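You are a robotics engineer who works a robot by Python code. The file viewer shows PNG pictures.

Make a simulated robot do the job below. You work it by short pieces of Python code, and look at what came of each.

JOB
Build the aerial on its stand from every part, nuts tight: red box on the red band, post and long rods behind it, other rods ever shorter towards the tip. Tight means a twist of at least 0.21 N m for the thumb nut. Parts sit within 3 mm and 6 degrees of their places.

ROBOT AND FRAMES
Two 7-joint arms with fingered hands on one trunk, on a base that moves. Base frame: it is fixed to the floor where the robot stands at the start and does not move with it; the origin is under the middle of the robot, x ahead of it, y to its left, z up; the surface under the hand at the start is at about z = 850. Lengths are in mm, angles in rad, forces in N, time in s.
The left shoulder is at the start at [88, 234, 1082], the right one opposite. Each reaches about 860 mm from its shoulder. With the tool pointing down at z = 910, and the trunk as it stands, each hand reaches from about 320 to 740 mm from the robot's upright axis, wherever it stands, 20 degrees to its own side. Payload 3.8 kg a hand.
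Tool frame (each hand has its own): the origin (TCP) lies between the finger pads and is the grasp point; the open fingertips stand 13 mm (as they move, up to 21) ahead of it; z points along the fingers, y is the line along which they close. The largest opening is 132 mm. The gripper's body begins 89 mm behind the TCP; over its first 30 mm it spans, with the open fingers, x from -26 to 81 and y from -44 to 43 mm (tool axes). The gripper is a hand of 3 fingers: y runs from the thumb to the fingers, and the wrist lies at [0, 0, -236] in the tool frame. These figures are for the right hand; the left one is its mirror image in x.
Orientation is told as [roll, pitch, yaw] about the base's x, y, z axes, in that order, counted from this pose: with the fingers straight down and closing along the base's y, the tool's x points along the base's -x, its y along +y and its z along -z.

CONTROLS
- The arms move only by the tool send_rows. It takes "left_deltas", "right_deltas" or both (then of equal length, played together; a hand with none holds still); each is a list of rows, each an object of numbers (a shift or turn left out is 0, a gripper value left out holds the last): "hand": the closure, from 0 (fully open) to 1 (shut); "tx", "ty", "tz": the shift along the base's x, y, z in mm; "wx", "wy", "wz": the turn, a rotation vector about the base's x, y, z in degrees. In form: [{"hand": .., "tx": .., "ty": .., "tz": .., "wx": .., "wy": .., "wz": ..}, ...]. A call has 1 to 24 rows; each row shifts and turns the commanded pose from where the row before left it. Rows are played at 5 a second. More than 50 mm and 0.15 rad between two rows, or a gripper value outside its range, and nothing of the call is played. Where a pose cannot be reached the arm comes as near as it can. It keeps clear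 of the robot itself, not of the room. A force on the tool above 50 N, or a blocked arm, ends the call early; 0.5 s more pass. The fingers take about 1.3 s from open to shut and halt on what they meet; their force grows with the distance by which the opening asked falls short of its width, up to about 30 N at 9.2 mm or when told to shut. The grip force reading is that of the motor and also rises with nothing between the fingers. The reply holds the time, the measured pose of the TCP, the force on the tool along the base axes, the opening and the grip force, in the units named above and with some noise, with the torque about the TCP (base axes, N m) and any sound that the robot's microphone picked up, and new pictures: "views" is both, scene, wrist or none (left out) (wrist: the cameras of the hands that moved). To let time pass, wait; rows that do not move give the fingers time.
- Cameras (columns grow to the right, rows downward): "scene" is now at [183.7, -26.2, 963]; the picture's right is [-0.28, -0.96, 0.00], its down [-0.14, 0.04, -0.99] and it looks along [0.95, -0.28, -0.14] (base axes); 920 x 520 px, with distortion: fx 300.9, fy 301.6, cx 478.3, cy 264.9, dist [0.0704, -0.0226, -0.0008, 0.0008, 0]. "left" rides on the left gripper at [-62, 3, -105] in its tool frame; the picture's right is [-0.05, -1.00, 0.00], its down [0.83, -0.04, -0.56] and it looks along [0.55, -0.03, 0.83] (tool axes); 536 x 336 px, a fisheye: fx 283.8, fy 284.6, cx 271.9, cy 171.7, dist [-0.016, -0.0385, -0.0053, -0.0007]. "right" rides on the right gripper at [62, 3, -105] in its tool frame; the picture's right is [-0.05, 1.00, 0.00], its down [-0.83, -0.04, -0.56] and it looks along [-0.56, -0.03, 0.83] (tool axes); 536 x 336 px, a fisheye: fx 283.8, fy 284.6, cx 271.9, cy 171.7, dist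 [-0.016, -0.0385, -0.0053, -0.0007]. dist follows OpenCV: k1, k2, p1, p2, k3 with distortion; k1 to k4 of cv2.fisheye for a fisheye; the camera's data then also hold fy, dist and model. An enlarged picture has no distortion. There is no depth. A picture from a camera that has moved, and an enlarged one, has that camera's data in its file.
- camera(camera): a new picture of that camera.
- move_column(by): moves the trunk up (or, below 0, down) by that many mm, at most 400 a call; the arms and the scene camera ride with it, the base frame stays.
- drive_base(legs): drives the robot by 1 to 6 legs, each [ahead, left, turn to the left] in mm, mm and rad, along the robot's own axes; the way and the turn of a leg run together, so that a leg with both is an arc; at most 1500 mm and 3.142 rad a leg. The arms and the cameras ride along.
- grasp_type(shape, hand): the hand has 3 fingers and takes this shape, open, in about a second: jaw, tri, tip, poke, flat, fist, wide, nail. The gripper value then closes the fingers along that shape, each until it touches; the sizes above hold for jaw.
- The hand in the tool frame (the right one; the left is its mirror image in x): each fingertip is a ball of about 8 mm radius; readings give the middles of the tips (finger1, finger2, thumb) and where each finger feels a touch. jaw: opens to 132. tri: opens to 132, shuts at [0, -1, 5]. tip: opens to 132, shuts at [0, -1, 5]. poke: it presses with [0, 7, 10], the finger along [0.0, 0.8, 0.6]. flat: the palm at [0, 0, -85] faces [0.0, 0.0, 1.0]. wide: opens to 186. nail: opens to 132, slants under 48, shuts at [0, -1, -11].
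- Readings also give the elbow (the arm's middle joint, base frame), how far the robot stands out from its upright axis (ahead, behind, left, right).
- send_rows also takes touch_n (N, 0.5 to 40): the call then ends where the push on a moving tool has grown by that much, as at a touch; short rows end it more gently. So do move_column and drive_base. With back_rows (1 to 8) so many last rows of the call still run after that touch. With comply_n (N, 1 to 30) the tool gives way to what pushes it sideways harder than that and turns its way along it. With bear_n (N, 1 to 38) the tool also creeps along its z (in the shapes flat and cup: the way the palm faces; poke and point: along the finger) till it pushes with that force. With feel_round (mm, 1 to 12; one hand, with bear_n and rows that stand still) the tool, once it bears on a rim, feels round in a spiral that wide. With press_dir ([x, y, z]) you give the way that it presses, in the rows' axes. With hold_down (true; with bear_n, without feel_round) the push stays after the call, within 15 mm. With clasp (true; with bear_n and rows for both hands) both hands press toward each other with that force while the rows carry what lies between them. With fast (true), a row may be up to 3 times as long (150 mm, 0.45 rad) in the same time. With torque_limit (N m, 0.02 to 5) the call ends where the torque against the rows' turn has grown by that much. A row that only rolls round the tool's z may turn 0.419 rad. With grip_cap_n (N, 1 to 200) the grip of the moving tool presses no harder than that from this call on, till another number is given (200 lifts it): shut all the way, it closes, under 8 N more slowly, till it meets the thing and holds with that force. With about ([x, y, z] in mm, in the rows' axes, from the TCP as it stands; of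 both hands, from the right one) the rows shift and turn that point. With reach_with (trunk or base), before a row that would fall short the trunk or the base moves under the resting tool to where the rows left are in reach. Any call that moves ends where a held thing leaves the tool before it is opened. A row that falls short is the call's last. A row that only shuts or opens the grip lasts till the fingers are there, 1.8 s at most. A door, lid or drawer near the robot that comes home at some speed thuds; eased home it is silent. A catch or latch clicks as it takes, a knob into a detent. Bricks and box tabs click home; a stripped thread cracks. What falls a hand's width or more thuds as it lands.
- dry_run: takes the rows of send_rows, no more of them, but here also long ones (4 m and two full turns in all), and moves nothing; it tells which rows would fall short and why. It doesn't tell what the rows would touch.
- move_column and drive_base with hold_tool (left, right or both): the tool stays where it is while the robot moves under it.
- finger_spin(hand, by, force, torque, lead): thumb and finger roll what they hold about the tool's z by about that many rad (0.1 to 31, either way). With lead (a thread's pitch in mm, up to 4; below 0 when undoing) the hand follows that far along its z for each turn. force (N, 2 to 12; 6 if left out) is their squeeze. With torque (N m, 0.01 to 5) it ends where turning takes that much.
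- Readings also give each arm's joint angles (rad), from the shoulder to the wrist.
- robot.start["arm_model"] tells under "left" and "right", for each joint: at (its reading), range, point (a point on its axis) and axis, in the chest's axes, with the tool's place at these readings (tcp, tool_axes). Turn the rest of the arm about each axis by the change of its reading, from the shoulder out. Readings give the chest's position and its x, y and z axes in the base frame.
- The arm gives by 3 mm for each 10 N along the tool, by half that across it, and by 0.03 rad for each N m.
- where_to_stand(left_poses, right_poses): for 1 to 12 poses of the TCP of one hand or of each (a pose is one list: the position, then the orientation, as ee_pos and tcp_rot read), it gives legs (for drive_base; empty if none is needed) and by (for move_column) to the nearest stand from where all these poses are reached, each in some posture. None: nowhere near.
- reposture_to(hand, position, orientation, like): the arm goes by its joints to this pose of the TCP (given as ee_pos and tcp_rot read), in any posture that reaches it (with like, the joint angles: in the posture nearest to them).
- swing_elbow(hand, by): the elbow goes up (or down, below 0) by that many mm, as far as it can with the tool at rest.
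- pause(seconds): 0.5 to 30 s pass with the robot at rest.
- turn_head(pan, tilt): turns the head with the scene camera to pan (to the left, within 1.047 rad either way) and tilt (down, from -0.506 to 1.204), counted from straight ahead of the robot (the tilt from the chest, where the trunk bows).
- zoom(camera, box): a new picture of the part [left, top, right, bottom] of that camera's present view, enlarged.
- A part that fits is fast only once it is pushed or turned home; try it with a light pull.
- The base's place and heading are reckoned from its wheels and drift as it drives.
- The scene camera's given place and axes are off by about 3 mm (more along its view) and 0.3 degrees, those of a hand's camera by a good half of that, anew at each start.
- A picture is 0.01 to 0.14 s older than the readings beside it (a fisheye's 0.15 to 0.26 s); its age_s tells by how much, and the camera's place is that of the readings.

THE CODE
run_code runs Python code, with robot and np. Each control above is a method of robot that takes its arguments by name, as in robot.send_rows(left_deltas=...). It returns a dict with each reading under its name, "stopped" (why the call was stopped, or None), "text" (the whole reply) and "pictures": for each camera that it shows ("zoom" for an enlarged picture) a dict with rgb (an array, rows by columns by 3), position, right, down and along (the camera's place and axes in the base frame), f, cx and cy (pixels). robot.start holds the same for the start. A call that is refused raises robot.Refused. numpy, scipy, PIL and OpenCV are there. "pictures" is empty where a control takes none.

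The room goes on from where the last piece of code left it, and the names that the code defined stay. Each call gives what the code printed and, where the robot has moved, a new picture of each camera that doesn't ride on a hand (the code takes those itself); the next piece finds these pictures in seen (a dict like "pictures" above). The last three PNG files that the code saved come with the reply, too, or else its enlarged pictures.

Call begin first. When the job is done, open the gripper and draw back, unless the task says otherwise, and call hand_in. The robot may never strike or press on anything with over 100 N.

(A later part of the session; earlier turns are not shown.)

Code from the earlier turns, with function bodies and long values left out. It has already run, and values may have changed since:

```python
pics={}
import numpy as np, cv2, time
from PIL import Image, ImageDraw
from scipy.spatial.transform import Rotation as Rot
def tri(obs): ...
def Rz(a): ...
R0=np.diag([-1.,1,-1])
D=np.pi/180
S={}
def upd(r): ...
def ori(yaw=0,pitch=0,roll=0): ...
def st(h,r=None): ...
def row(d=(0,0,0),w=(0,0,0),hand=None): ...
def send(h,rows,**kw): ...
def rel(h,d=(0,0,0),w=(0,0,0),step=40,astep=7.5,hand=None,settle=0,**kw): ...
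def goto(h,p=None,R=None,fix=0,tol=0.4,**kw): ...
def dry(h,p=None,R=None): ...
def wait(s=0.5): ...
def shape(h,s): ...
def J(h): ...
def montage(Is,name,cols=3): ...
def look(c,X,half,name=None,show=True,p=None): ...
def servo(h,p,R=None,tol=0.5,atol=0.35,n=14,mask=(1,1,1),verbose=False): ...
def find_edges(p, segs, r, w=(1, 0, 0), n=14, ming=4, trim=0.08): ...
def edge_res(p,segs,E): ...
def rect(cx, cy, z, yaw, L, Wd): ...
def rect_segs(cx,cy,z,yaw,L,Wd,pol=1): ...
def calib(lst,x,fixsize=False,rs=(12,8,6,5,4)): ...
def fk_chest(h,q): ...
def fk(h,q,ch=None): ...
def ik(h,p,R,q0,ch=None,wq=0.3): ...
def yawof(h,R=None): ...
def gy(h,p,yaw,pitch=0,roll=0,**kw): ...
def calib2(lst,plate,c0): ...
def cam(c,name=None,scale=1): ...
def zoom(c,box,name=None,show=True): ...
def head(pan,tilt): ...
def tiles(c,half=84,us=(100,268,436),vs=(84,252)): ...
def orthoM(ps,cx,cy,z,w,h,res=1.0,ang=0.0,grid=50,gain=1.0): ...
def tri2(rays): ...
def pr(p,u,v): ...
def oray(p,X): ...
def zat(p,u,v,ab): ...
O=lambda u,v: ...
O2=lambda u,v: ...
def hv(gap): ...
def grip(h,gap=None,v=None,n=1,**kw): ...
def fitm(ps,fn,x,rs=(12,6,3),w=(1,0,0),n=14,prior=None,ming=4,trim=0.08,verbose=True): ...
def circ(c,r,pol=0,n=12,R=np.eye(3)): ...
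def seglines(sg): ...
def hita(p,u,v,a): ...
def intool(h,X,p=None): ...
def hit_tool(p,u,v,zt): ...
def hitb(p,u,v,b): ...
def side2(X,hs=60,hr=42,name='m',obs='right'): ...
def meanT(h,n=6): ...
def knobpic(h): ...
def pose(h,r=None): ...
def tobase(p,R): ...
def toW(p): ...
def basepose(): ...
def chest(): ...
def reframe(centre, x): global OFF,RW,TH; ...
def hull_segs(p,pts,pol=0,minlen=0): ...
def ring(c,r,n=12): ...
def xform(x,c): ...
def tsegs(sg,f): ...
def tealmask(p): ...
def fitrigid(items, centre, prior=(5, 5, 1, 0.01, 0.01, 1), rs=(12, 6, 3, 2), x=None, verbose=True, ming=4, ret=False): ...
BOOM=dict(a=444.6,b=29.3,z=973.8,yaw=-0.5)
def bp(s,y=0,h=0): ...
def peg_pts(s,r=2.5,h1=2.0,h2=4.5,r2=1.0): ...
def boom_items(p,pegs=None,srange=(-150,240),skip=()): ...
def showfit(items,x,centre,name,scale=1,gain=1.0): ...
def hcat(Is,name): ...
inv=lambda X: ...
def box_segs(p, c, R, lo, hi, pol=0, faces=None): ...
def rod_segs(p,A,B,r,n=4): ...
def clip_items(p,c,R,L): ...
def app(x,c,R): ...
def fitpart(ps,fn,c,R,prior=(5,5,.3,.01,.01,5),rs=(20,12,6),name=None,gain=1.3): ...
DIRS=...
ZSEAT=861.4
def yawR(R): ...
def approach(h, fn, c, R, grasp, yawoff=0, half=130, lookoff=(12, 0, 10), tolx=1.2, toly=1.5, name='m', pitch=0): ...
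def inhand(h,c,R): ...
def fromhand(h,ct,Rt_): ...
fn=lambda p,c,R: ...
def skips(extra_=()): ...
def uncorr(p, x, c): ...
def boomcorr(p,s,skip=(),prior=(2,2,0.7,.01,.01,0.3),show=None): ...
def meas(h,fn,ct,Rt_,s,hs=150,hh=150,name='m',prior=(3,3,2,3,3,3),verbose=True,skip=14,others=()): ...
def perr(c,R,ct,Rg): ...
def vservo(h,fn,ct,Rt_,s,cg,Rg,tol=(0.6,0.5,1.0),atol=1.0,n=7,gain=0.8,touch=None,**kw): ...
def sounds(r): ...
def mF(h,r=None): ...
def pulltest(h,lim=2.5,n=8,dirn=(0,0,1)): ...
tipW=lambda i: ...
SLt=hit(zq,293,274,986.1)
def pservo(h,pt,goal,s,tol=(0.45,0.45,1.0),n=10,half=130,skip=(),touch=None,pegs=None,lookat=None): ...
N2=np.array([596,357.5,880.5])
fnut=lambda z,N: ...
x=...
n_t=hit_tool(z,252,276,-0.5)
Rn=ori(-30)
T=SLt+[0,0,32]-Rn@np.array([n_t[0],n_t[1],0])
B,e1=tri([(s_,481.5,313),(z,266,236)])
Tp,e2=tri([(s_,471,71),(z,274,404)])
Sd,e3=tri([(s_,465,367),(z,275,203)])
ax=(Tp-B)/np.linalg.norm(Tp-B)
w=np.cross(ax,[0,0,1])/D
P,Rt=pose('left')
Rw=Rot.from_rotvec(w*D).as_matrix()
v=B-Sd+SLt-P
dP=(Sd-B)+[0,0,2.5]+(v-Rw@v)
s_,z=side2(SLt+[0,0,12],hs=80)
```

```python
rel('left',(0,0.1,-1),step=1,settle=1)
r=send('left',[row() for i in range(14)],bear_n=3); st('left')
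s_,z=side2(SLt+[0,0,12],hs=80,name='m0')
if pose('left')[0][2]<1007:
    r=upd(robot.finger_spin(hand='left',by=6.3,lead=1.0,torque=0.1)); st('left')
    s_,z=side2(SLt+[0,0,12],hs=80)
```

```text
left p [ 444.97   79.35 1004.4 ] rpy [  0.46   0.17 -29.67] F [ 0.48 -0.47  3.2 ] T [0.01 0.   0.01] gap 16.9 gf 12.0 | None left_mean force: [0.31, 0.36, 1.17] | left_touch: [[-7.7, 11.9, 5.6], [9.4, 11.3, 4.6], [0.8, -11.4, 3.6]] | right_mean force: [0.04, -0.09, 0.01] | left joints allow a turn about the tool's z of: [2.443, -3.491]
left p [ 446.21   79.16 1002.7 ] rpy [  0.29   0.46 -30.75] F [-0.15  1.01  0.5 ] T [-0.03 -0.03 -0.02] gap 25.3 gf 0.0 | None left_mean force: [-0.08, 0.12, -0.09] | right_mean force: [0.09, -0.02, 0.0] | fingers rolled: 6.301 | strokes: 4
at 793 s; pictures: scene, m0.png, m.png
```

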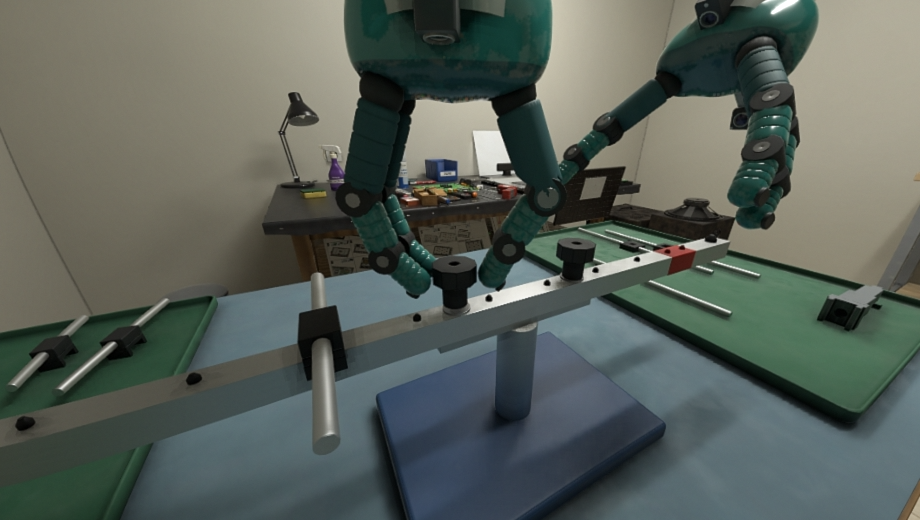

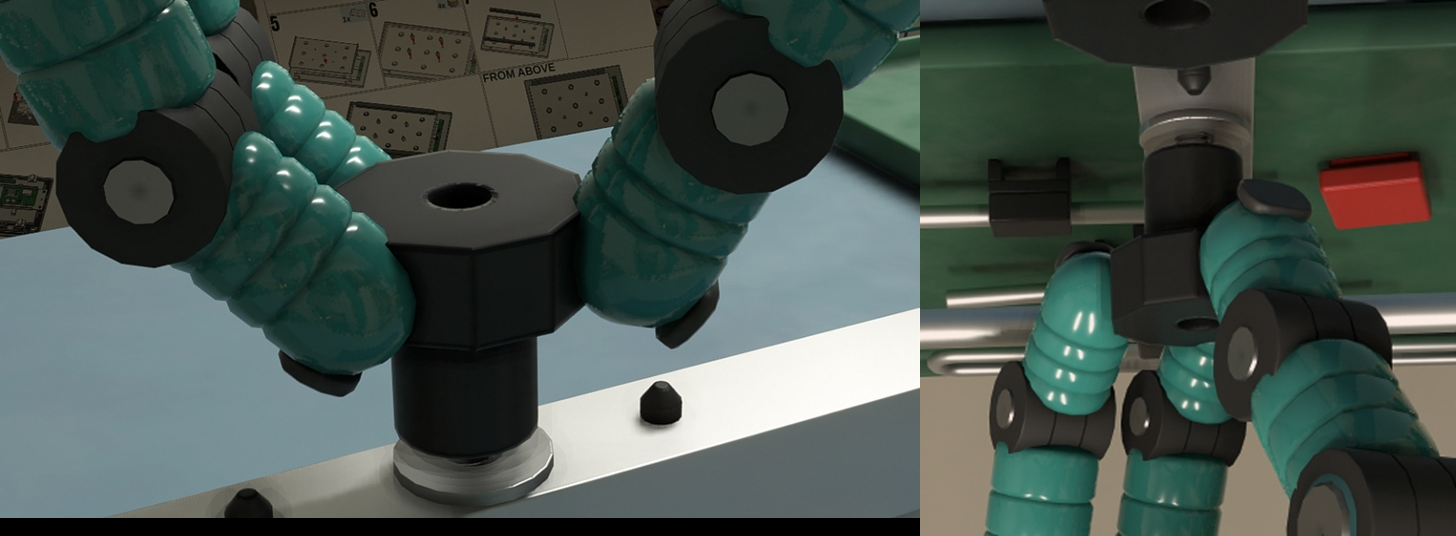

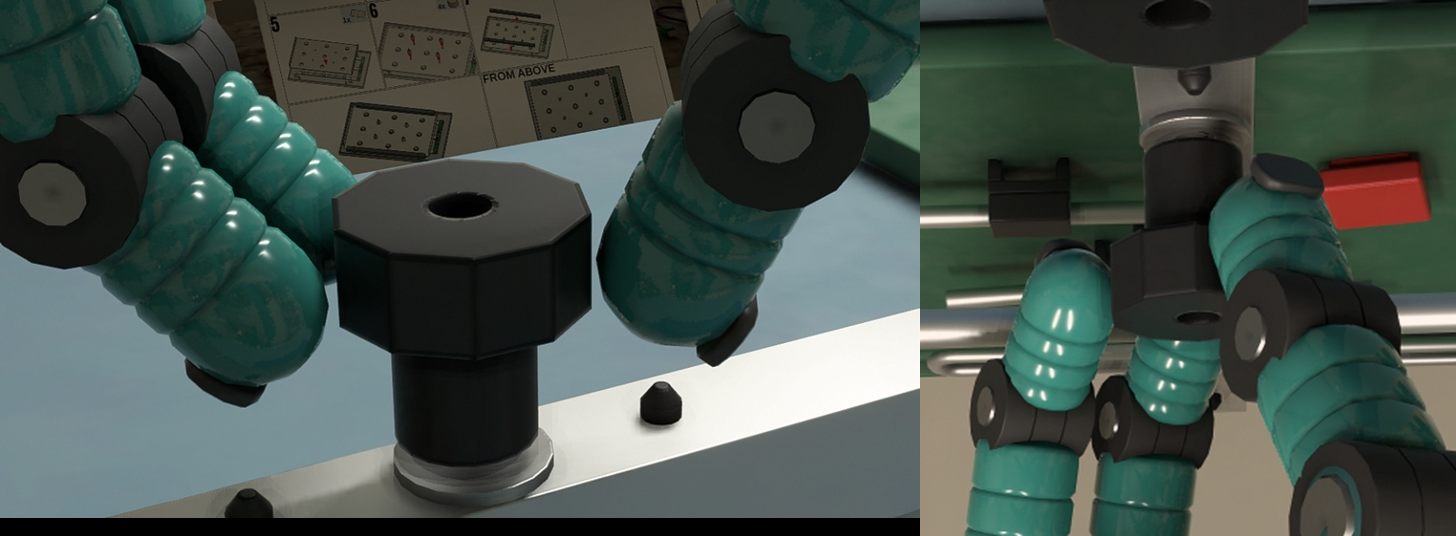

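```python
rel('left',(0,0,1.5),settle=1)
r=upd(robot.finger_spin(hand='left',by=16,lead=1.0,torque=0.1)); st('left')
s_,z=side2(SLt+[0,0,12],hs=80)
```

```text
left p [ 444.59   79.54 1000.7 ] rpy [  0.57   0.74 -48.17] F [-0.6  -0.11 -0.2 ] T [-0.01 -0.03 -0.01] gap 24.5 gf 0.0 | None left_mean force: [-0.28, 0.05, 0.0] | right_mean force: [0.2, 0.06, -0.13] | fingers rolled: 16.005 | strokes: 7
at 853 s; pictures: scene, m.png
```

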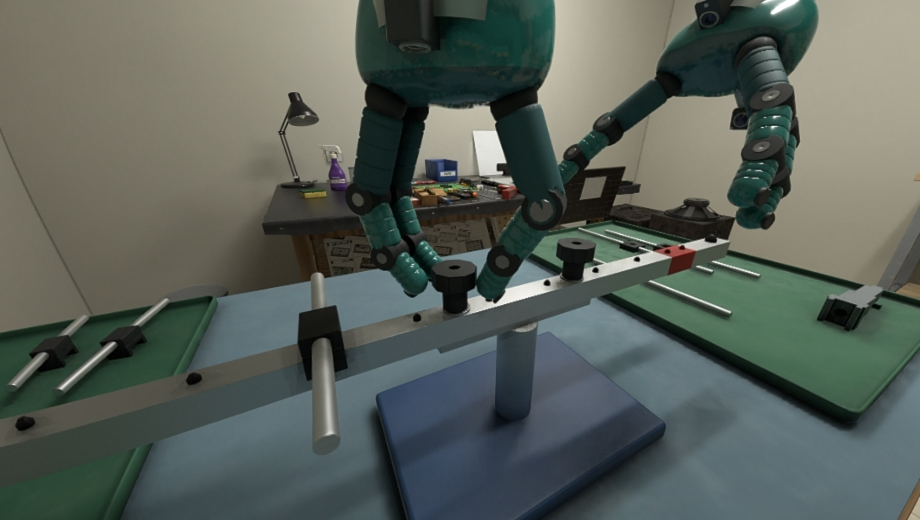

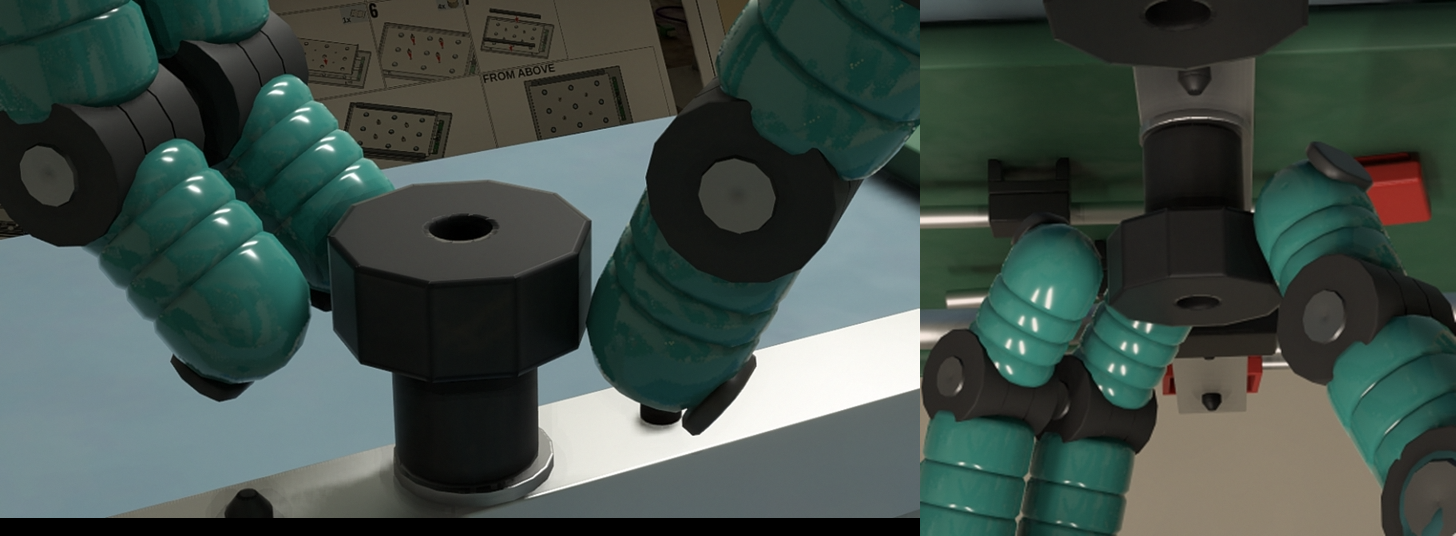

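```python
grip('left',42)
T=np.array([445.6,79.3,1001.8])
gy('left',T,110); servo('left',T,ori(110),tol=0.8,verbose=True)
F0,T0=meanT('left',10); print(F0,T0)
grip('left',v=1,n=3,grip_cap_n=200); st('left')
r=send('left',[row(w=(0,0,-6)) for i in range(24)],torque_limit=0.1); print(r['stopped'],yawof('left'))
for i in range(45):
    r=send('left',[row(w=(0,0,-4)),row()])
    F,Tq=meanT('left',4); print('%.1f'%yawof('left'),F-F0,'%.3f'%(Tq-T0)[2],r.get('stopped'),sounds(r))
    if (Tq-T0)[2]>0.32 or yawof('left')<-115: break
F,Tq=meanT('left',10); print(F-F0,'%.3f'%(Tq-T0)[2])
s_,z=side2(SLt+[0,0,12],hs=80)
```

```text
servo 1 [-0.45 -0.01  0.3 ] [ 0.07  0.15 -0.14]
[-0.15 -0.09 -0.1 ] [ 0.01 -0.   -0.  ]
left p [ 445.45   78.89 1000.7 ] rpy [  0.     0.   110.02] F [ 2.43 -1.15  0.1 ] T [ 0.    0.05 -0.01] gap 17.3 gf 30.3 | None left_mean force: [0.07, -0.27, 0.17] | left_touch: [[-9.9, 10.7, 5.1], [8.0, 9.3, 4.7], [-0.4, -13.1, 4.3]] | right_mean force: [0.03, 0.0, -0.12] | left joints allow a turn about the tool's z of: [4.887, -2.094]
stopped in row 20 (left hand): the torque grew by the amount asked; the commanded pose is now the measured one -3.824760896646154
-7.8 [-2.52  1.18  0.2 ] 0.126 None []
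-11.6 [-2.93  1.06  0.2 ] 0.131 None []
-15.9 [-2.63  0.29  0.  ] 0.113 None []
-19.6 [-2.01  2.87 -0.48] 0.118 None []
-23.7 [-2.02  2.39  0.25] 0.151 None []
-27.7 [-2.18  2.55  0.15] 0.148 None []
-31.5 [-1.6   3.15  0.5 ] 0.171 None []
-35.7 [-1.7   3.14  0.2 ] 0.178 None []
-39.7 [-2.42  3.36  0.42] 0.188 None []
-43.8 [-2.49  3.71 -0.12] 0.180 None []
-47.8 [-1.68  5.01  0.38] 0.173 None []
-51.8 [-1.1   4.34  0.4 ] 0.201 None []
-55.6 [-1.71  4.81  0.33] 0.210 None []
-59.5 [-2.25  3.19  0.17] 0.235 None []
-63.4 [-1.52  4.03 -0.1 ] 0.215 None []
-67.7 [-1.56  4.68  0.1 ] 0.230 None []
-71.4 [-1.6   4.5   0.02] 0.263 None []
-75.2 [-1.45  4.29  0.2 ] 0.225 None []
-79.5 [-0.56  6.12  0.1 ] 0.276 None []
-83.0 [ 0.36  4.49 -0.12] 0.256 None []
-87.3 [-0.94  4.5   0.15] 0.283 None []
-91.1 [0.51 5.36 0.43] 0.256 None []
-95.4 [1.07 4.97 0.  ] 0.303 None []
-99.4 [1.02 5.12 0.42] 0.326 None []
[0.91 5.39 0.35] 0.325
at 941 s; pictures: scene, m.png
```

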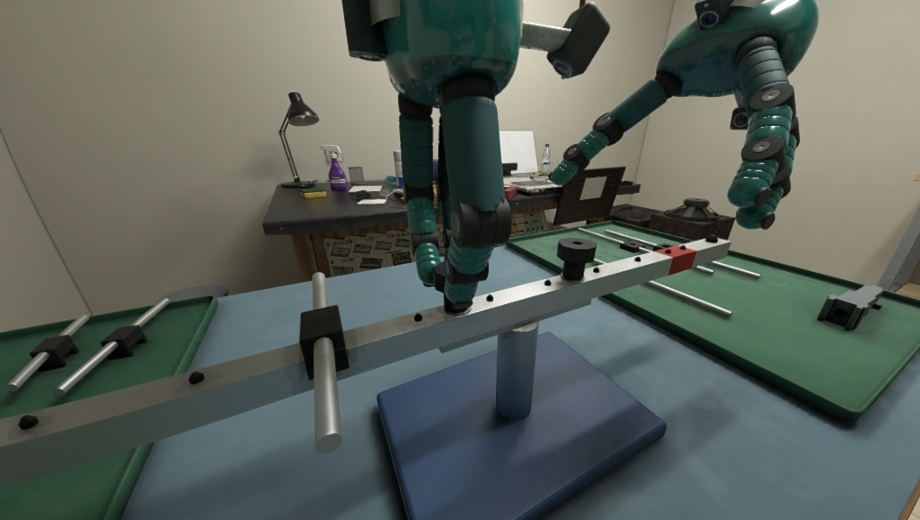

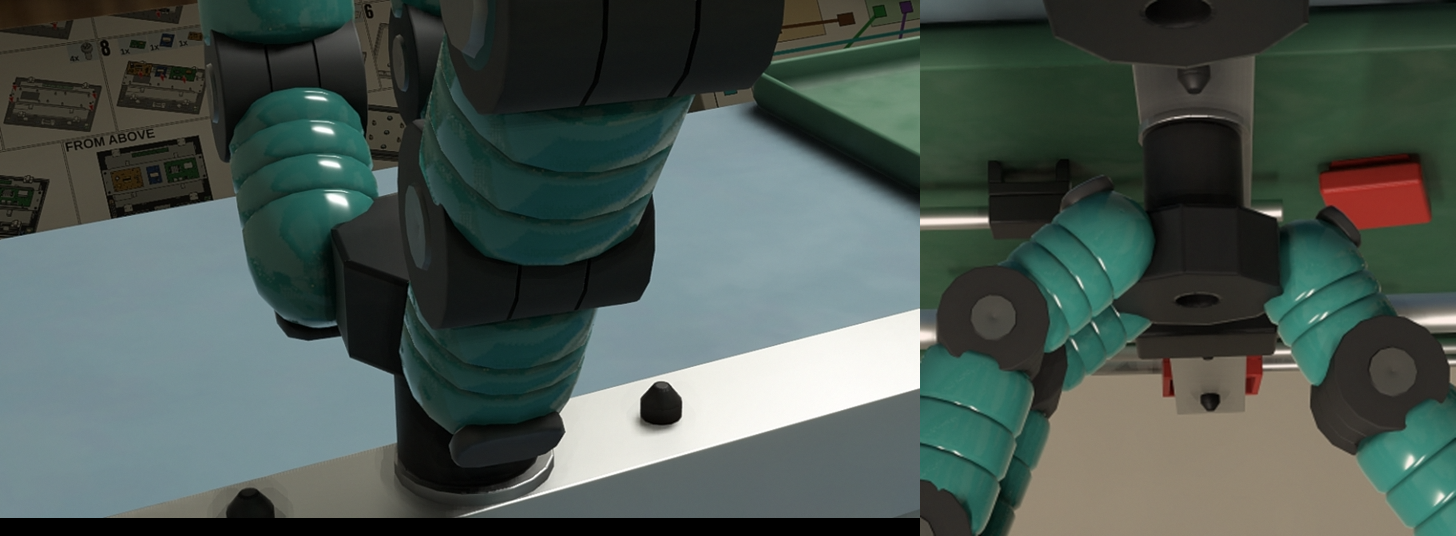

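```python
grip('left',44,n=2); rel('left',(0,0,45),step=12); NUTS=[-50,50]
gy('right',[445,-200,1090],90,-40,step=25); gy('right',[450,-250,1100],180,0)
gy('left',[444.3,-20.3,1045],45); wait(0.5)
z=look('left',[444.3,-20.3,1003],80)
x=fitm([z],lambda x,p:circ([x[0],x[1],1003],x[2],pol=-1),[444.3,-20.3,3.95],rs=(20,8,3),n=3,w=(.4,.3,.3),prior=[10,10,.2],ming=2)
T=np.array([x[0],x[1],1001.8]) if np.linalg.norm(x[:2]-[444.3,-20.3])<2.5 else np.array([444.3,-20.3,1001.8])
goto('left',T,ori(45),step=6,touch_n=4); servo('left',T,ori(45),tol=0.8)
F0,T0=meanT('left',10)
grip('left',v=1,n=3,grip_cap_n=200); st('left')
Is=[knobpic('left')]
for i in range(12):
    r=send('left',[row(w=(0,0,-2)),row()])
    F,Tq=meanT('left',5); print('%.1f'%yawof('left'),F-F0,'%.3f'%(Tq-T0)[2],r.get('stopped'),sounds(r))
    if (Tq-T0)[2]>0.29: break
Is.append(knobpic('left')); montage(Is,'k',2)
grip('left',44,n=2); rel('left',(0,0,50),step=12)
```

```text
fit [444.92 -19.31   3.93] res 0.21 n 37
left p [ 445.07  -18.35 1000.9 ] rpy [-0.11 -0.06 45.16] F [ 0.73 -0.27 -0.3 ] T [0.06 0.05 0.14] gap 19.3 gf 29.9 | None left_mean force: [-0.26, 0.66, 0.05] | left_touch: [[-9.0, 10.2, 5.6], [8.3, 11.0, 4.8], [1.1, -14.1, 3.1]] | right_mean force: [0.15, -0.14, 0.0] | left joints allow a turn about the tool's z of: [3.665, -2.269]
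43.3 [-0.16  0.12 -0.09] 0.242 None []
41.3 [ 0.2   2.52 -2.51] 0.252 None []
39.6 [-0.67  0.11 -0.23] 0.296 None []
at 983 s; pictures: scene, k.png
```

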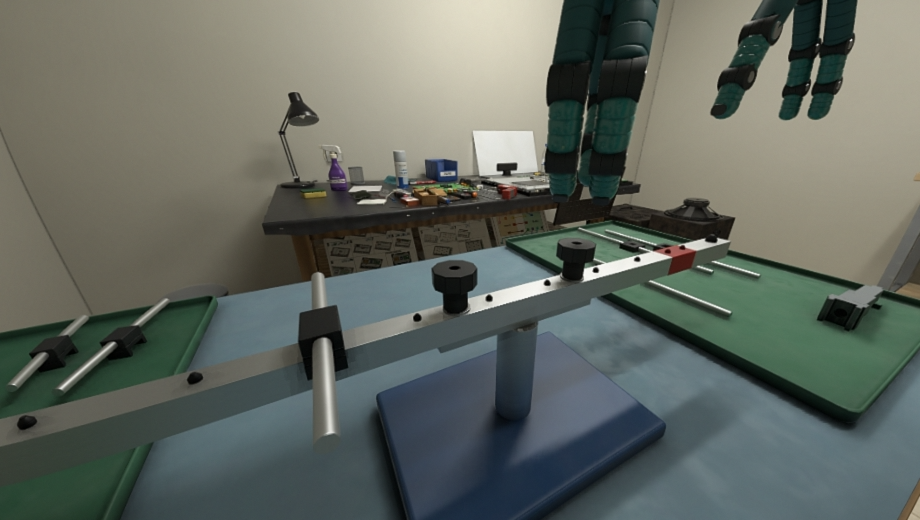

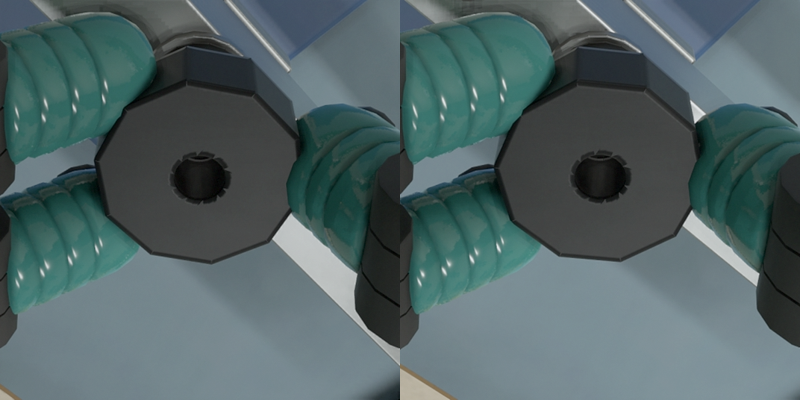

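```python
src=r'''
def pick_dir(k,h='left',gz=16.8,op=34):
    d=DIRS[k]; c=np.array([*d['c'],ZSEAT]); R=Rz(d['yaw']*D); fn=lambda p,c,R:clip_items(p,c,R,d['L'])
    grip(h,op,grip_cap_n=200)
    P=pose(h)[0]; gy(h,[c[0]*0.8+0.2*P[0],c[1]*0.8+0.2*P[1],1040],d['yaw'])
    gy(h,c+[0,0,90],d['yaw']); gy(h,c+[0,0,44],d['yaw'],step=20); wait(0.7)
    z=look(h,c+R@[12,0,10],130); c,R=fitpart([z],fn,c,R,prior=(5,5,1,.01,.01,5),rs=(24,16,10,6),name='a0')
    out=approach(h,fn,c,R,(0,0,gz),name='a1')
    if out is None: return None
    c,R=out; ct,Rt_=inhand(h,c,R)
    grip(h,v=1,n=3); st(h)
    rel(h,(0,0,30),step=6); wait(0.5)
    c,R=fromhand(h,ct,Rt_); z=look(h,c+R@[12,0,10],130)
    c,R=fitpart([z],fn,c,R,prior=(3,3,1,.3,1,3),name='a2'); ct,Rt_=inhand(h,c,R); print(ct)
    hcat([Image.open(n+'.png') for n in('a0','a1','a2')],'pick')
    import os; [os.remove(n+'.png') for n in('a0','a1','a2')]
    return fn,ct,Rt_
def aim(X,dz=0):
    a,b,t=basepose(); c,Rc=chest(); o=np.array([a+110,b,c[2]-75]); v=np.array(X)-o
    return head(np.clip(np.arctan2(v[1],v[0])-t,-1.0,1.0),np.clip(np.arctan2(-v[2],np.hypot(v[0],v[1]))+dz,-0.3,0.8))
def hover(h,fn,ct,Rt_,s,up=11,via=1045,hs=190,**kw):
    Rg=Rz(BOOM['yaw']*D)
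    P=pose(h)[0]; rel(h,(0,0,max(0,via-P[2])),step=25)
    Rt=Rg@Rt_.T; T=bp(s,0,up+4)-Rt@ct
    if abs(yawof(h,Rt)-yawof(h))>150: gy(h,None,(yawof(h,Rt)+yawof(h))/2)
    goto(h,[T[0],T[1],max(via,T[2]+10)],Rt,step=30); aim(bp(s),0.1); goto(h,T,Rt,step=8); wait(0.7)
    return vservo(h,fn,ct,Rt_,s,bp(s,0,up),Rg,hs=hs,**kw)
def seat(h,fn,ct,Rt_,s,hs=190,fmax=10,n=14,mid=6,**kw):
    Rg=Rz(BOOM['yaw']*D)
    if mid is not None:
        r=rel(h,(0,0,-5),step=1,settle=2,touch_n=3)
        c,R,ct,Rt_=vservo(h,fn,ct,Rt_,s,bp(s,0,mid),Rg,hs=hs,touch=3,tol=(0.9,0.6,1.5),atol=1.5,name=None,**kw)
    snap=False
    for i in range(n):
        r=send(h,[row((0,0,-1)),row(),row(),row()]); F=mF(h); snap=snap or any('snap' in l or 'click' in l for l in sounds(r))
        if F[2]>1.5 or snap:
            c,R,ct,Rt_=meas(h,fn,ct,Rt_,s,hs=hs,verbose=False,name=None,**kw); print(i,'dz %.2f'%(c[2]-BOOM['z']),'e',(c-bp(s))[:2],'F',F,sounds(r))
        if F[2]>fmax or snap: break
    meas(h,fn,ct,Rt_,s,hs=hs,verbose=False,**kw)
    return snap
'''
open('/workdir/lib22.py','w').write(src); exec(src)
shape('left','jaw'); gy('left',[520,350,1050],0)
for k in 'fge': print(k,dry('left',[*DIRS[k]['c'],878],ori(DIRS[k]['yaw']))[:160])
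fn,ct,Rt_=pick_dir('a')
```

```text
f every row is in reach
left fingertips at the last pose, as now bent (base frame): [[858.0, 204.0, 870.0], [836.0, 212.0, 871.0], [796.0, 68.0, 873.0]]
g every row is in reach
left fingertips at the last pose, as now bent (base frame): [[841.0, 147.0, 870.0], [820.0, 159.0, 871.0], [758.0, 23.0, 872.0]]
e every row is in reach
left fingertips at the last pose, as now bent (base frame): [[811.0, 302.0, 870.0], [788.0, 301.0, 871.0], [811.0, 153.0, 873.0]]
part [433.47 540.48 861.25] [ 0.   -0.    3.57] sd [0.28 0.07 0.59 0.01 0.01 0.12] 47/66
STOPPED stopped in row 4 (left hand): the force on the tool changed by as much as was asked; the commanded pose now lies on the row's line, as far along as the tool got left_touch: [[-12.3, 39.5, 1.4], -, -] | left joints allow a turn about the tool's z of: [2.269, -3.491] | stopped in row 4 (left hand): the force on the tool changed by as much as was asked; the commanded pose now lies on the row's line, as far along as the tool got
left p [434.24 540.45 886.1 ] rpy [ 0.17 -0.23  3.39] F [-0.08 -0.98 -0.1 ] T [0.04 0.   0.  ] gap 34.7 gf 0.0 | stopped in row 4 (left hand): the force on the tool changed by as much as was asked; the commanded pose now lies on the row's line, as far along as the tool got left_touch: [[-12.3, 39.5, 1.4], -, -] | left joints allow a turn about the tool's z of: [2.269, -3.491] | stopped in row 4 (left hand): the force on the tool changed by as much as was asked; the commanded pose now lies on the row's line, as far along as the tool got
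Traceback (most recent call last):
  File "code82", line 45, in <module>
    fn,ct,Rt_=pick_dir('a')
    ^^^^^^^^^
TypeError: cannot unpack non-iterable NoneType object
at 998 s; pictures: scene, a0.png
```

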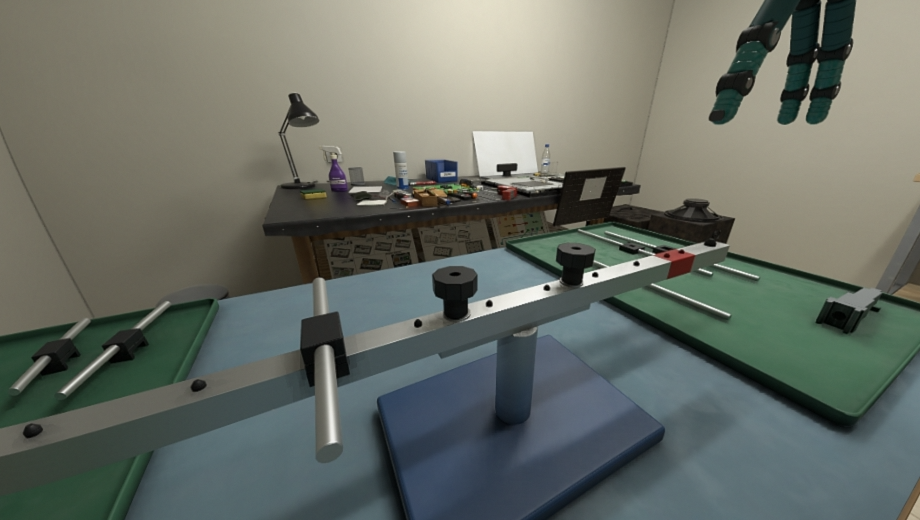

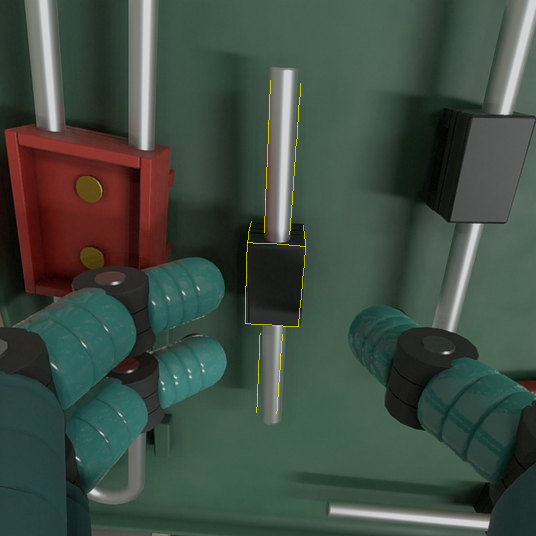

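```python
rel('left',(0,-3,45),step=10); wait(0.5)
look('left',[448,575,875],130,'l1')
fn,ct,Rt_=pick_dir('f')
```

```text
part [727.09 402.6  859.81] [ 0.   -0.   -0.41] sd [0.28 0.05 0.61 0.01 0.01 0.07] 63/76
part [726.43 403.36 859.54] [ 0.   -0.   -0.43] sd [0.18 0.05 0.27 0.01 0.01 0.07] 49/68
 err [-0.39 -1.07 -0.16] -0.5
left p [726.83 404.43 876.6 ] rpy [-0.17  0.17  0.07] F [ 0.61  0.96 -0.2 ] T [0.01 0.03 0.01] gap 14.5 gf 30.4 | None left_mean force: [-0.05, 0.01, 0.02] | left_touch: [[-11.9, 10.6, 4.0], [11.1, 10.7, 4.5], [-0.2, -7.6, 3.4]] | right_mean force: [-0.08, 0.04, -0.09] | left joints allow a turn about the tool's z of: [1.745, -4.189]
part [726.68 404.41 887.64] [-0.03  1.19  2.45] sd [0.46 0.08 0.62 0.29 0.7  0.06] 55/62
[ 1.08 -0.2  16.57]
at 1014 s; pictures: scene, l1.png, pick.png
```

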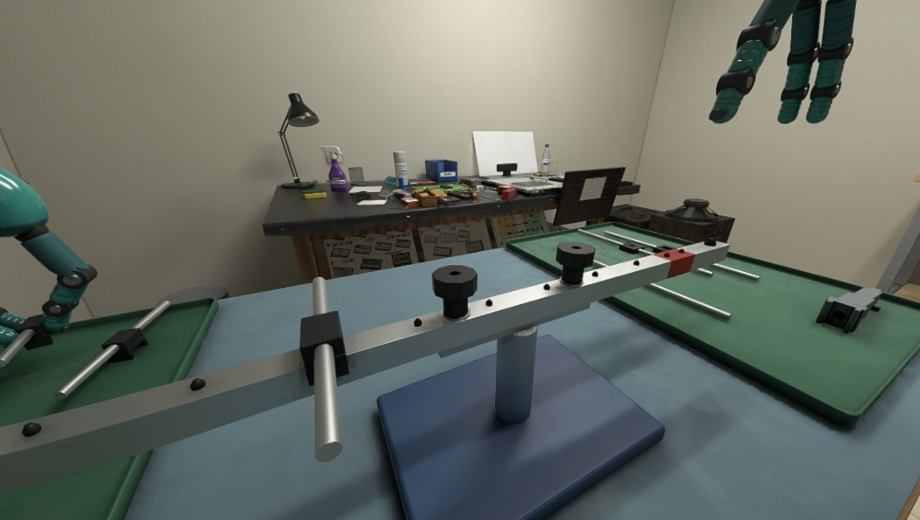

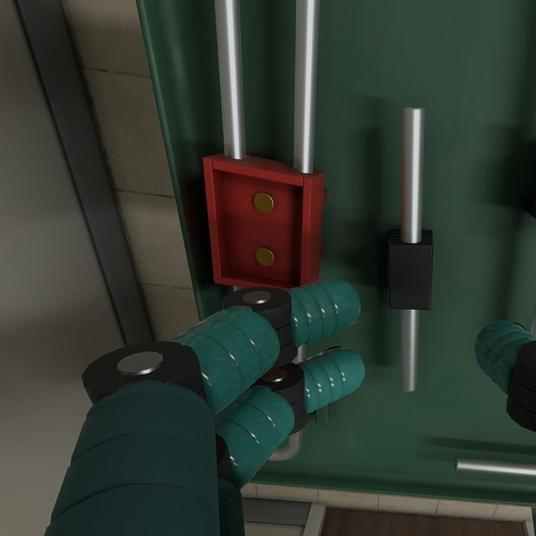

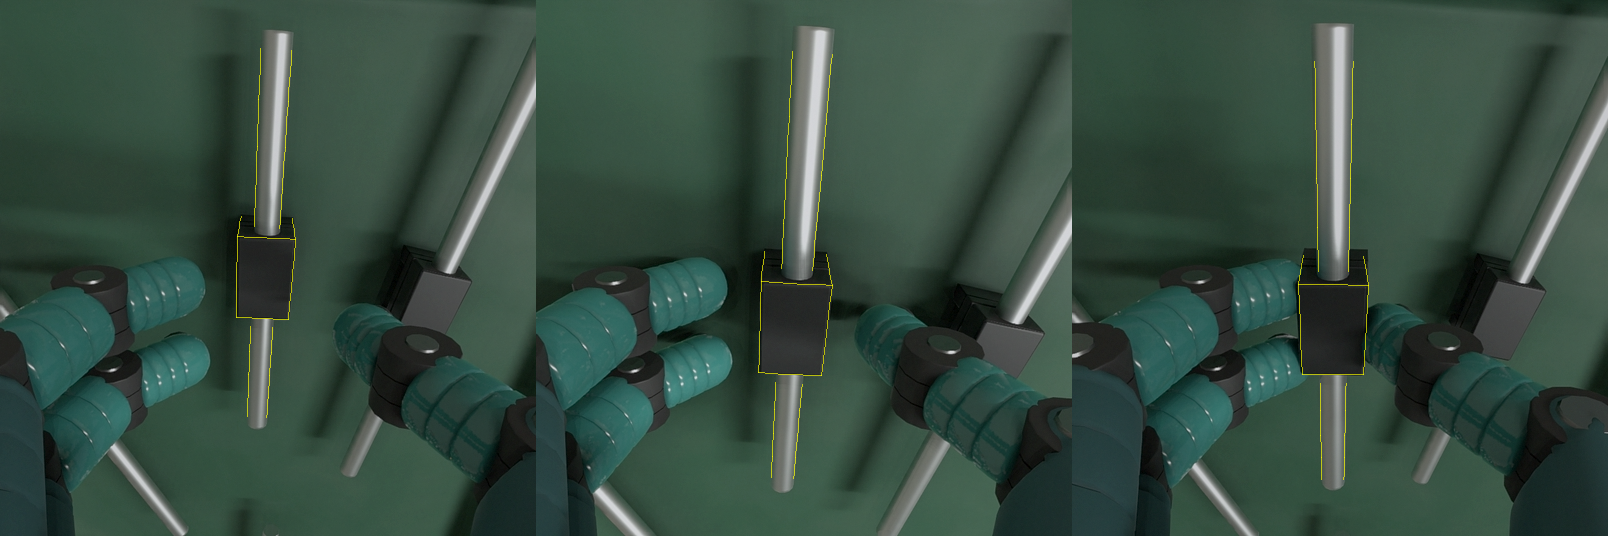

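```python
s=175
c,R,ct,Rt_=hover('left',fn,ct,Rt_,s,name='m0')
e,w=perr(c,R,bp(s,0,11),Rz(BOOM['yaw']*D))
if np.linalg.norm(e[:2])<1.2 and np.linalg.norm(w)<2:
    snap=seat('left',fn,ct,Rt_,s); print(snap)
```

```text
part [450.17 202.78 992.65] [-5.84  0.38 -0.88] sd [0.2  0.13 0.16 0.76 0.45 0.08] 57/64
   e [-3.78  2.01 -7.45] w [ 5.84 -0.45  0.21] F [-0.03 -0.22 -0.3 ]
part [447.59 202.36 989.23] [2.52 1.37 0.08] sd [0.25 0.07 0.23 0.46 0.76 0.12] 56/71
   e [-1.21  2.43 -4.03] w [-2.53 -1.36 -0.7 ] F [-0.05  0.73  0.  ]
part [447.27 203.77 986.52] [-0.06 -3.18 -1.03] sd [0.19 0.06 0.17 0.41 0.53 0.09] 68/100
   e [-0.88  1.01 -1.32] w [0.11 3.18 0.38] F [-1.06  0.58 -0.5 ]
part [448.24 203.61 986.75] [ 1.02 -3.5  -1.09] sd [0.18 0.06 0.16 0.34 0.51 0.09] 78/80
   e [-1.85  1.18 -1.55] w [-0.96  3.52  0.41] F [ 0.39  0.99 -0.8 ]
part [447.61 204.89 986.17] [ 0.63 -1.42 -1.14] sd [0.12 0.05 0.06 0.3  0.21 0.05] 91/96
   e [-1.23 -0.1  -0.97] w [-0.61  1.43  0.48] F [-0.47 -0.17  0.6 ]
part [446.2  204.42 986.  ] [ 3.88 -0.73 -0.75] sd [0.12 0.05 0.06 0.3  0.21 0.05] 79/89
   e [ 0.18  0.37 -0.8 ] w [-3.87  0.78  0.08] F [ 0.26 -0.44 -0.7 ]
part [446.82 204.45 985.28] [ 1.69 -0.19 -0.84] sd [0.11 0.05 0.06 0.29 0.21 0.06] 102/122
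   e [-0.43  0.34 -0.08] w [-1.69  0.22  0.19] F [ 1.11 -0.14 -0.2 ]
part [446.22 204.43 981.28] [ 1.44 -0.2  -0.87] sd [0.11 0.04 0.06 0.26 0.21 0.05] 132/142
   e [ 0.17  0.36 -1.08] w [-1.43  0.22  0.22] F [ 0.61 -0.21 -0.1 ]
part [446.38 205.23 976.52] [ 1.03  0.3  -0.52] sd [0.11 0.05 0.06 0.32 0.22 0.05] 89/97
4 dz 2.32 e [-0.    0.44] F [ 0.28 -0.85  2.05] []
part [446.38 205.15 976.33] [ 0.64  0.43 -0.45] sd [0.11 0.05 0.06 0.31 0.22 0.06] 86/97
5 dz 2.13 e [-0.    0.36] F [-0.06  0.14  4.78] []
part [446.44 205.19 976.27] [ 0.53  0.31 -0.5 ] sd [0.12 0.05 0.07 0.3  0.21 0.06] 77/93
6 dz 2.07 e [0.05 0.4 ] F [ 0.29 -1.34  4.93] []
part [446.32 205.14 976.03] [-0.13  0.49 -0.22] sd [0.11 0.06 0.06 0.32 0.22 0.06] 78/89
7 dz 1.83 e [-0.07  0.35] F [ 0.01 -1.39  6.94] []
part [446.42 205.08 975.96] [-0.31  0.33 -0.28] sd [0.11 0.05 0.06 0.32 0.22 0.05] 82/93
8 dz 1.76 e [0.04 0.29] F [-0.05 -1.17  9.27] []
part [446.46 205.03 975.91] [-0.55  0.16 -0.33] sd [0.11 0.05 0.06 0.32 0.22 0.05] 84/89
9 dz 1.71 e [0.08 0.24] F [-0.64 -0.46 11.94] []
part [446.44 205.04 975.93] [-0.43  0.11 -0.34] sd [0.11 0.05 0.06 0.32 0.22 0.05] 84/92
False
at 1042 s; pictures: scene, m0.png, m.png
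```

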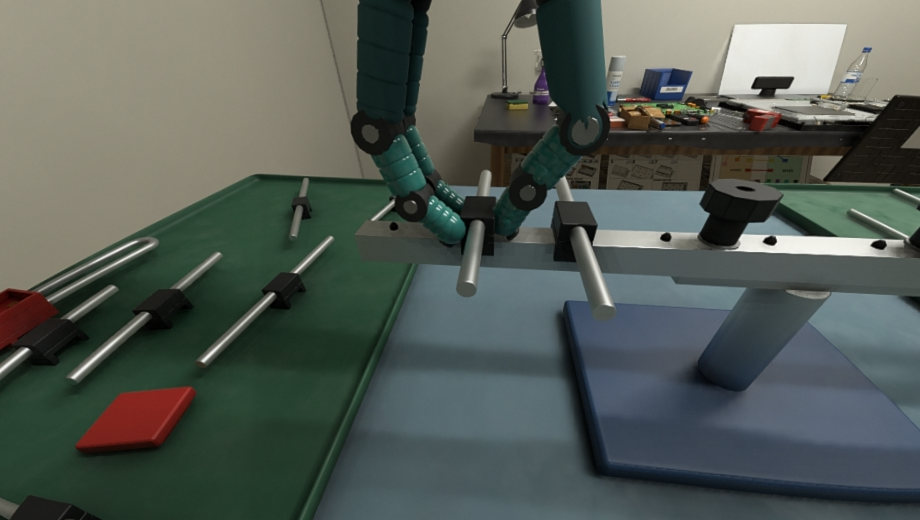

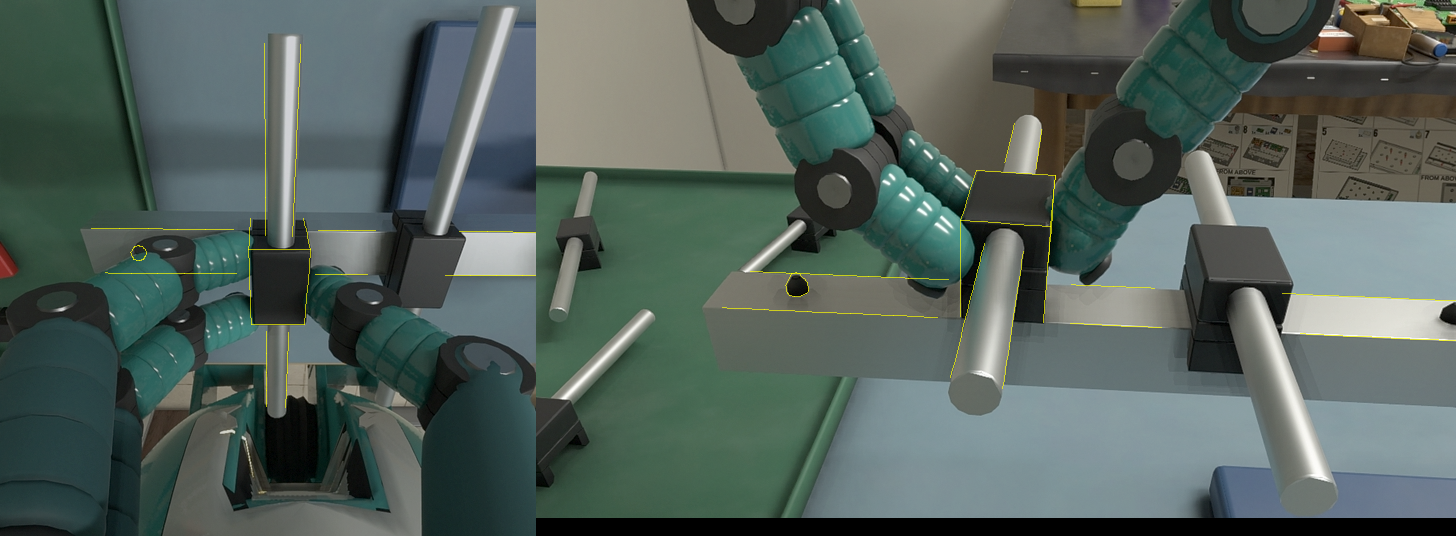

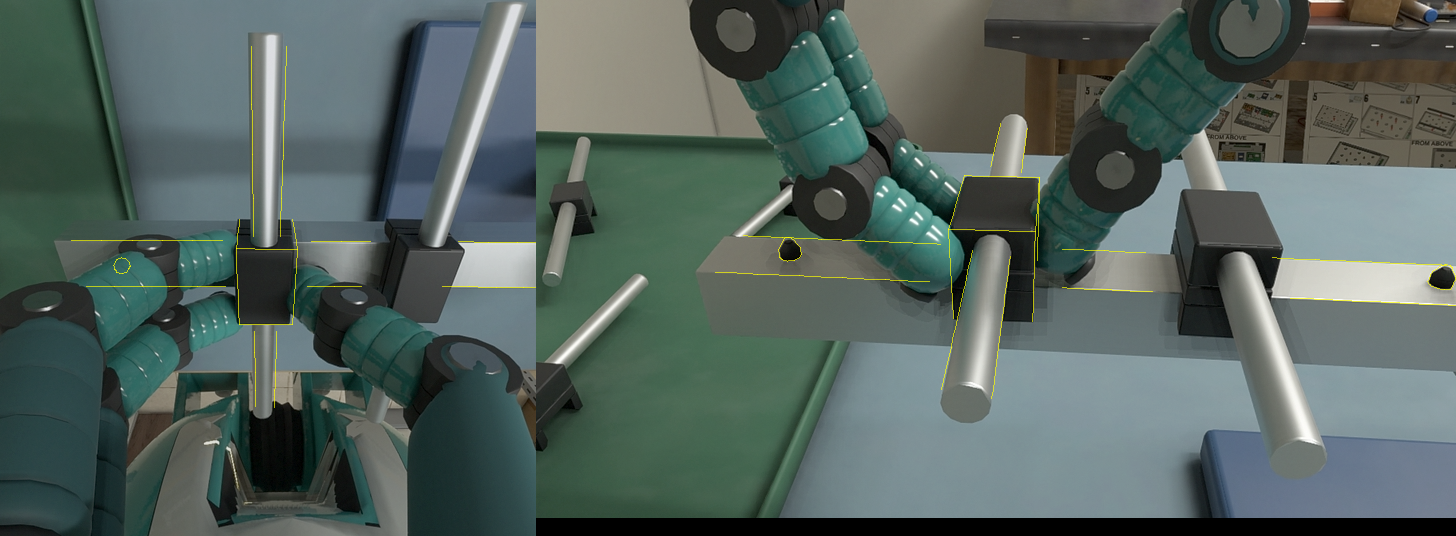

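```python
st('left'); print(S['left_fingertips'])
c,R,ct,Rt_=meas('left',fn,ct,Rt_,s,hs=190,name=None); print(ct)
look('scene',bp(s,0,3),80,'s1')
```

```text
left p [442.86 206.9  987.6 ] rpy [-0.92  3.09 -3.02] F [ 0.14 -0.69 11.8 ] T [-0.15 -0.06  0.03] gap 14.4 gf 29.5 | None left_mean force: [-0.76, -0.22, 11.94] | left_touch: [[-11.5, 9.9, 5.2], [10.8, 9.4, 5.4], [-1.1, -10.2, 5.9]] | right_mean force: [0.36, 0.13, -0.24] | left joints allow a turn about the tool's z of: [2.967, -2.967]
[[-11.9, 15.1, 4.5], [11.7, 13.8, 4.8], [-0.5, -13.9, 4.1]]
  boom [-0.76  0.01 -0.27  0.02] [0.33 2.   0.63 0.09] 19/19
  boom [-1.04 -0.2  -0.7   0.12] [0.19 0.1  0.11 0.07] 47/47
part [446.45 205.03 975.91] [-0.48  0.24 -0.3 ] sd [0.11 0.05 0.06 0.31 0.21 0.05] 86/93
[-3.57 -1.52 11.81]
at 1042 s; pictures: s1.png
```

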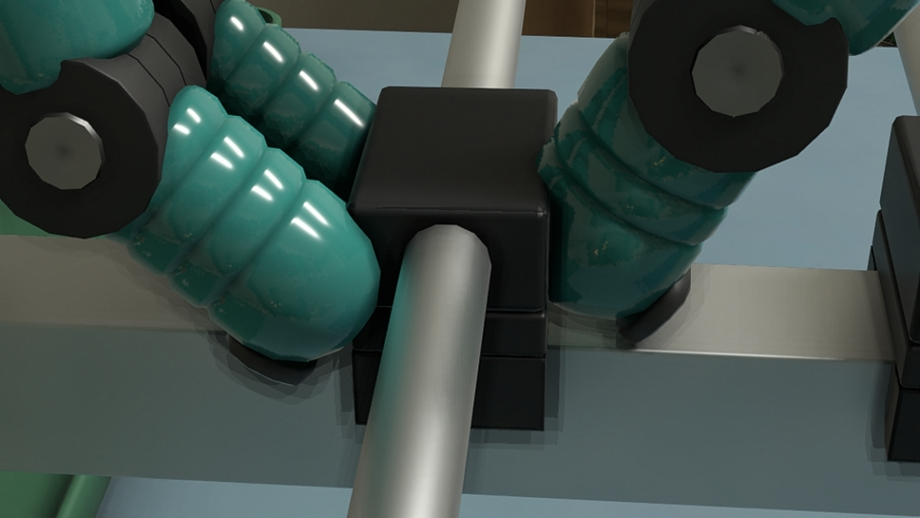

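```python
src=r'''
def unload(h,lim=1.5):
    for i in range(10):
        r=send(h,[row((0,0,1)),row(),row()])
        if mF(h)[2]<lim: break
'''
open('/workdir/lib23.py','w').write(src); exec(src)
unload('left'); grip('left',26,n=2); st('left')
Rg=Rz(BOOM['yaw']*D)
T=bp(s,0,17.5); goto('left',T,Rg@R0,step=2,astep=2); servo('left',T,Rg@R0,tol=0.8,n=5); wait(0.5)
ct,Rt_=inhand('left',bp(s,0,0.5),Rg)
c,R,ct,Rt_=meas('left',fn,ct,Rt_,s,hs=190,name=None); print(ct)
grip('left',v=1,n=3); st('left')
snap=seat('left',fn,ct,Rt_,s,mid=None); print(snap)
```

```text
left p [443.23 207.35 988.6 ] rpy [-0.29  3.32 -2.91] F [ 0.05 -1.04  2.2 ] T [ 0.   -0.04  0.02] gap 25.7 gf 0.0 | None left_mean force: [0.0, -0.38, 2.28] | left_touch: [[-11.5, 21.0, 13.7], -, [-4.7, -23.2, 14.1]] | right_mean force: [-0.12, 0.27, -0.07] | left joints allow a turn about the tool's z of: [2.967, -2.967]
  boom [-1.27  0.01 -0.24  0.01] [0.3  2.   0.61 0.09] 20/20
  boom [-1.07 -0.14 -0.65  0.12] [0.19 0.1  0.11 0.07] 51/52
part [446.77 205.   974.36] [ 0.62 -0.13 -1.43] sd [0.16 0.05 0.08 0.28 0.23 0.06] 109/120
[ 3.15  1.15 17.78]
left p [446.71 204.45 990.4 ] rpy [ 0.06 -0.06 -0.56] F [-0.29  2.02  0.2 ] T [0.04 0.   0.02] gap 14.6 gf 30.1 | None left_mean force: [0.33, 0.89, 0.06] | left_touch: [[-11.7, 10.3, 5.2], [11.2, 10.1, 5.2], [0.2, -7.6, 3.5]] | right_mean force: [-0.03, 0.01, -0.07] | left joints allow a turn about the tool's z of: [2.967, -2.967]
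part [446.5  205.3  974.69] [ 0.8   0.17 -0.36] sd [0.13 0.11 0.08 0.59 0.29 0.06] 72/98
1 dz 0.49 e [0.12 0.51] F [0.03 0.55 2.98] ['heard: snap']
part [446.57 204.5  974.64] [ 0.22 -0.29  0.49] sd [0.12 0.05 0.07 0.31 0.23 0.05] 82/89
True
at 1056 s; pictures: scene, m.png
```

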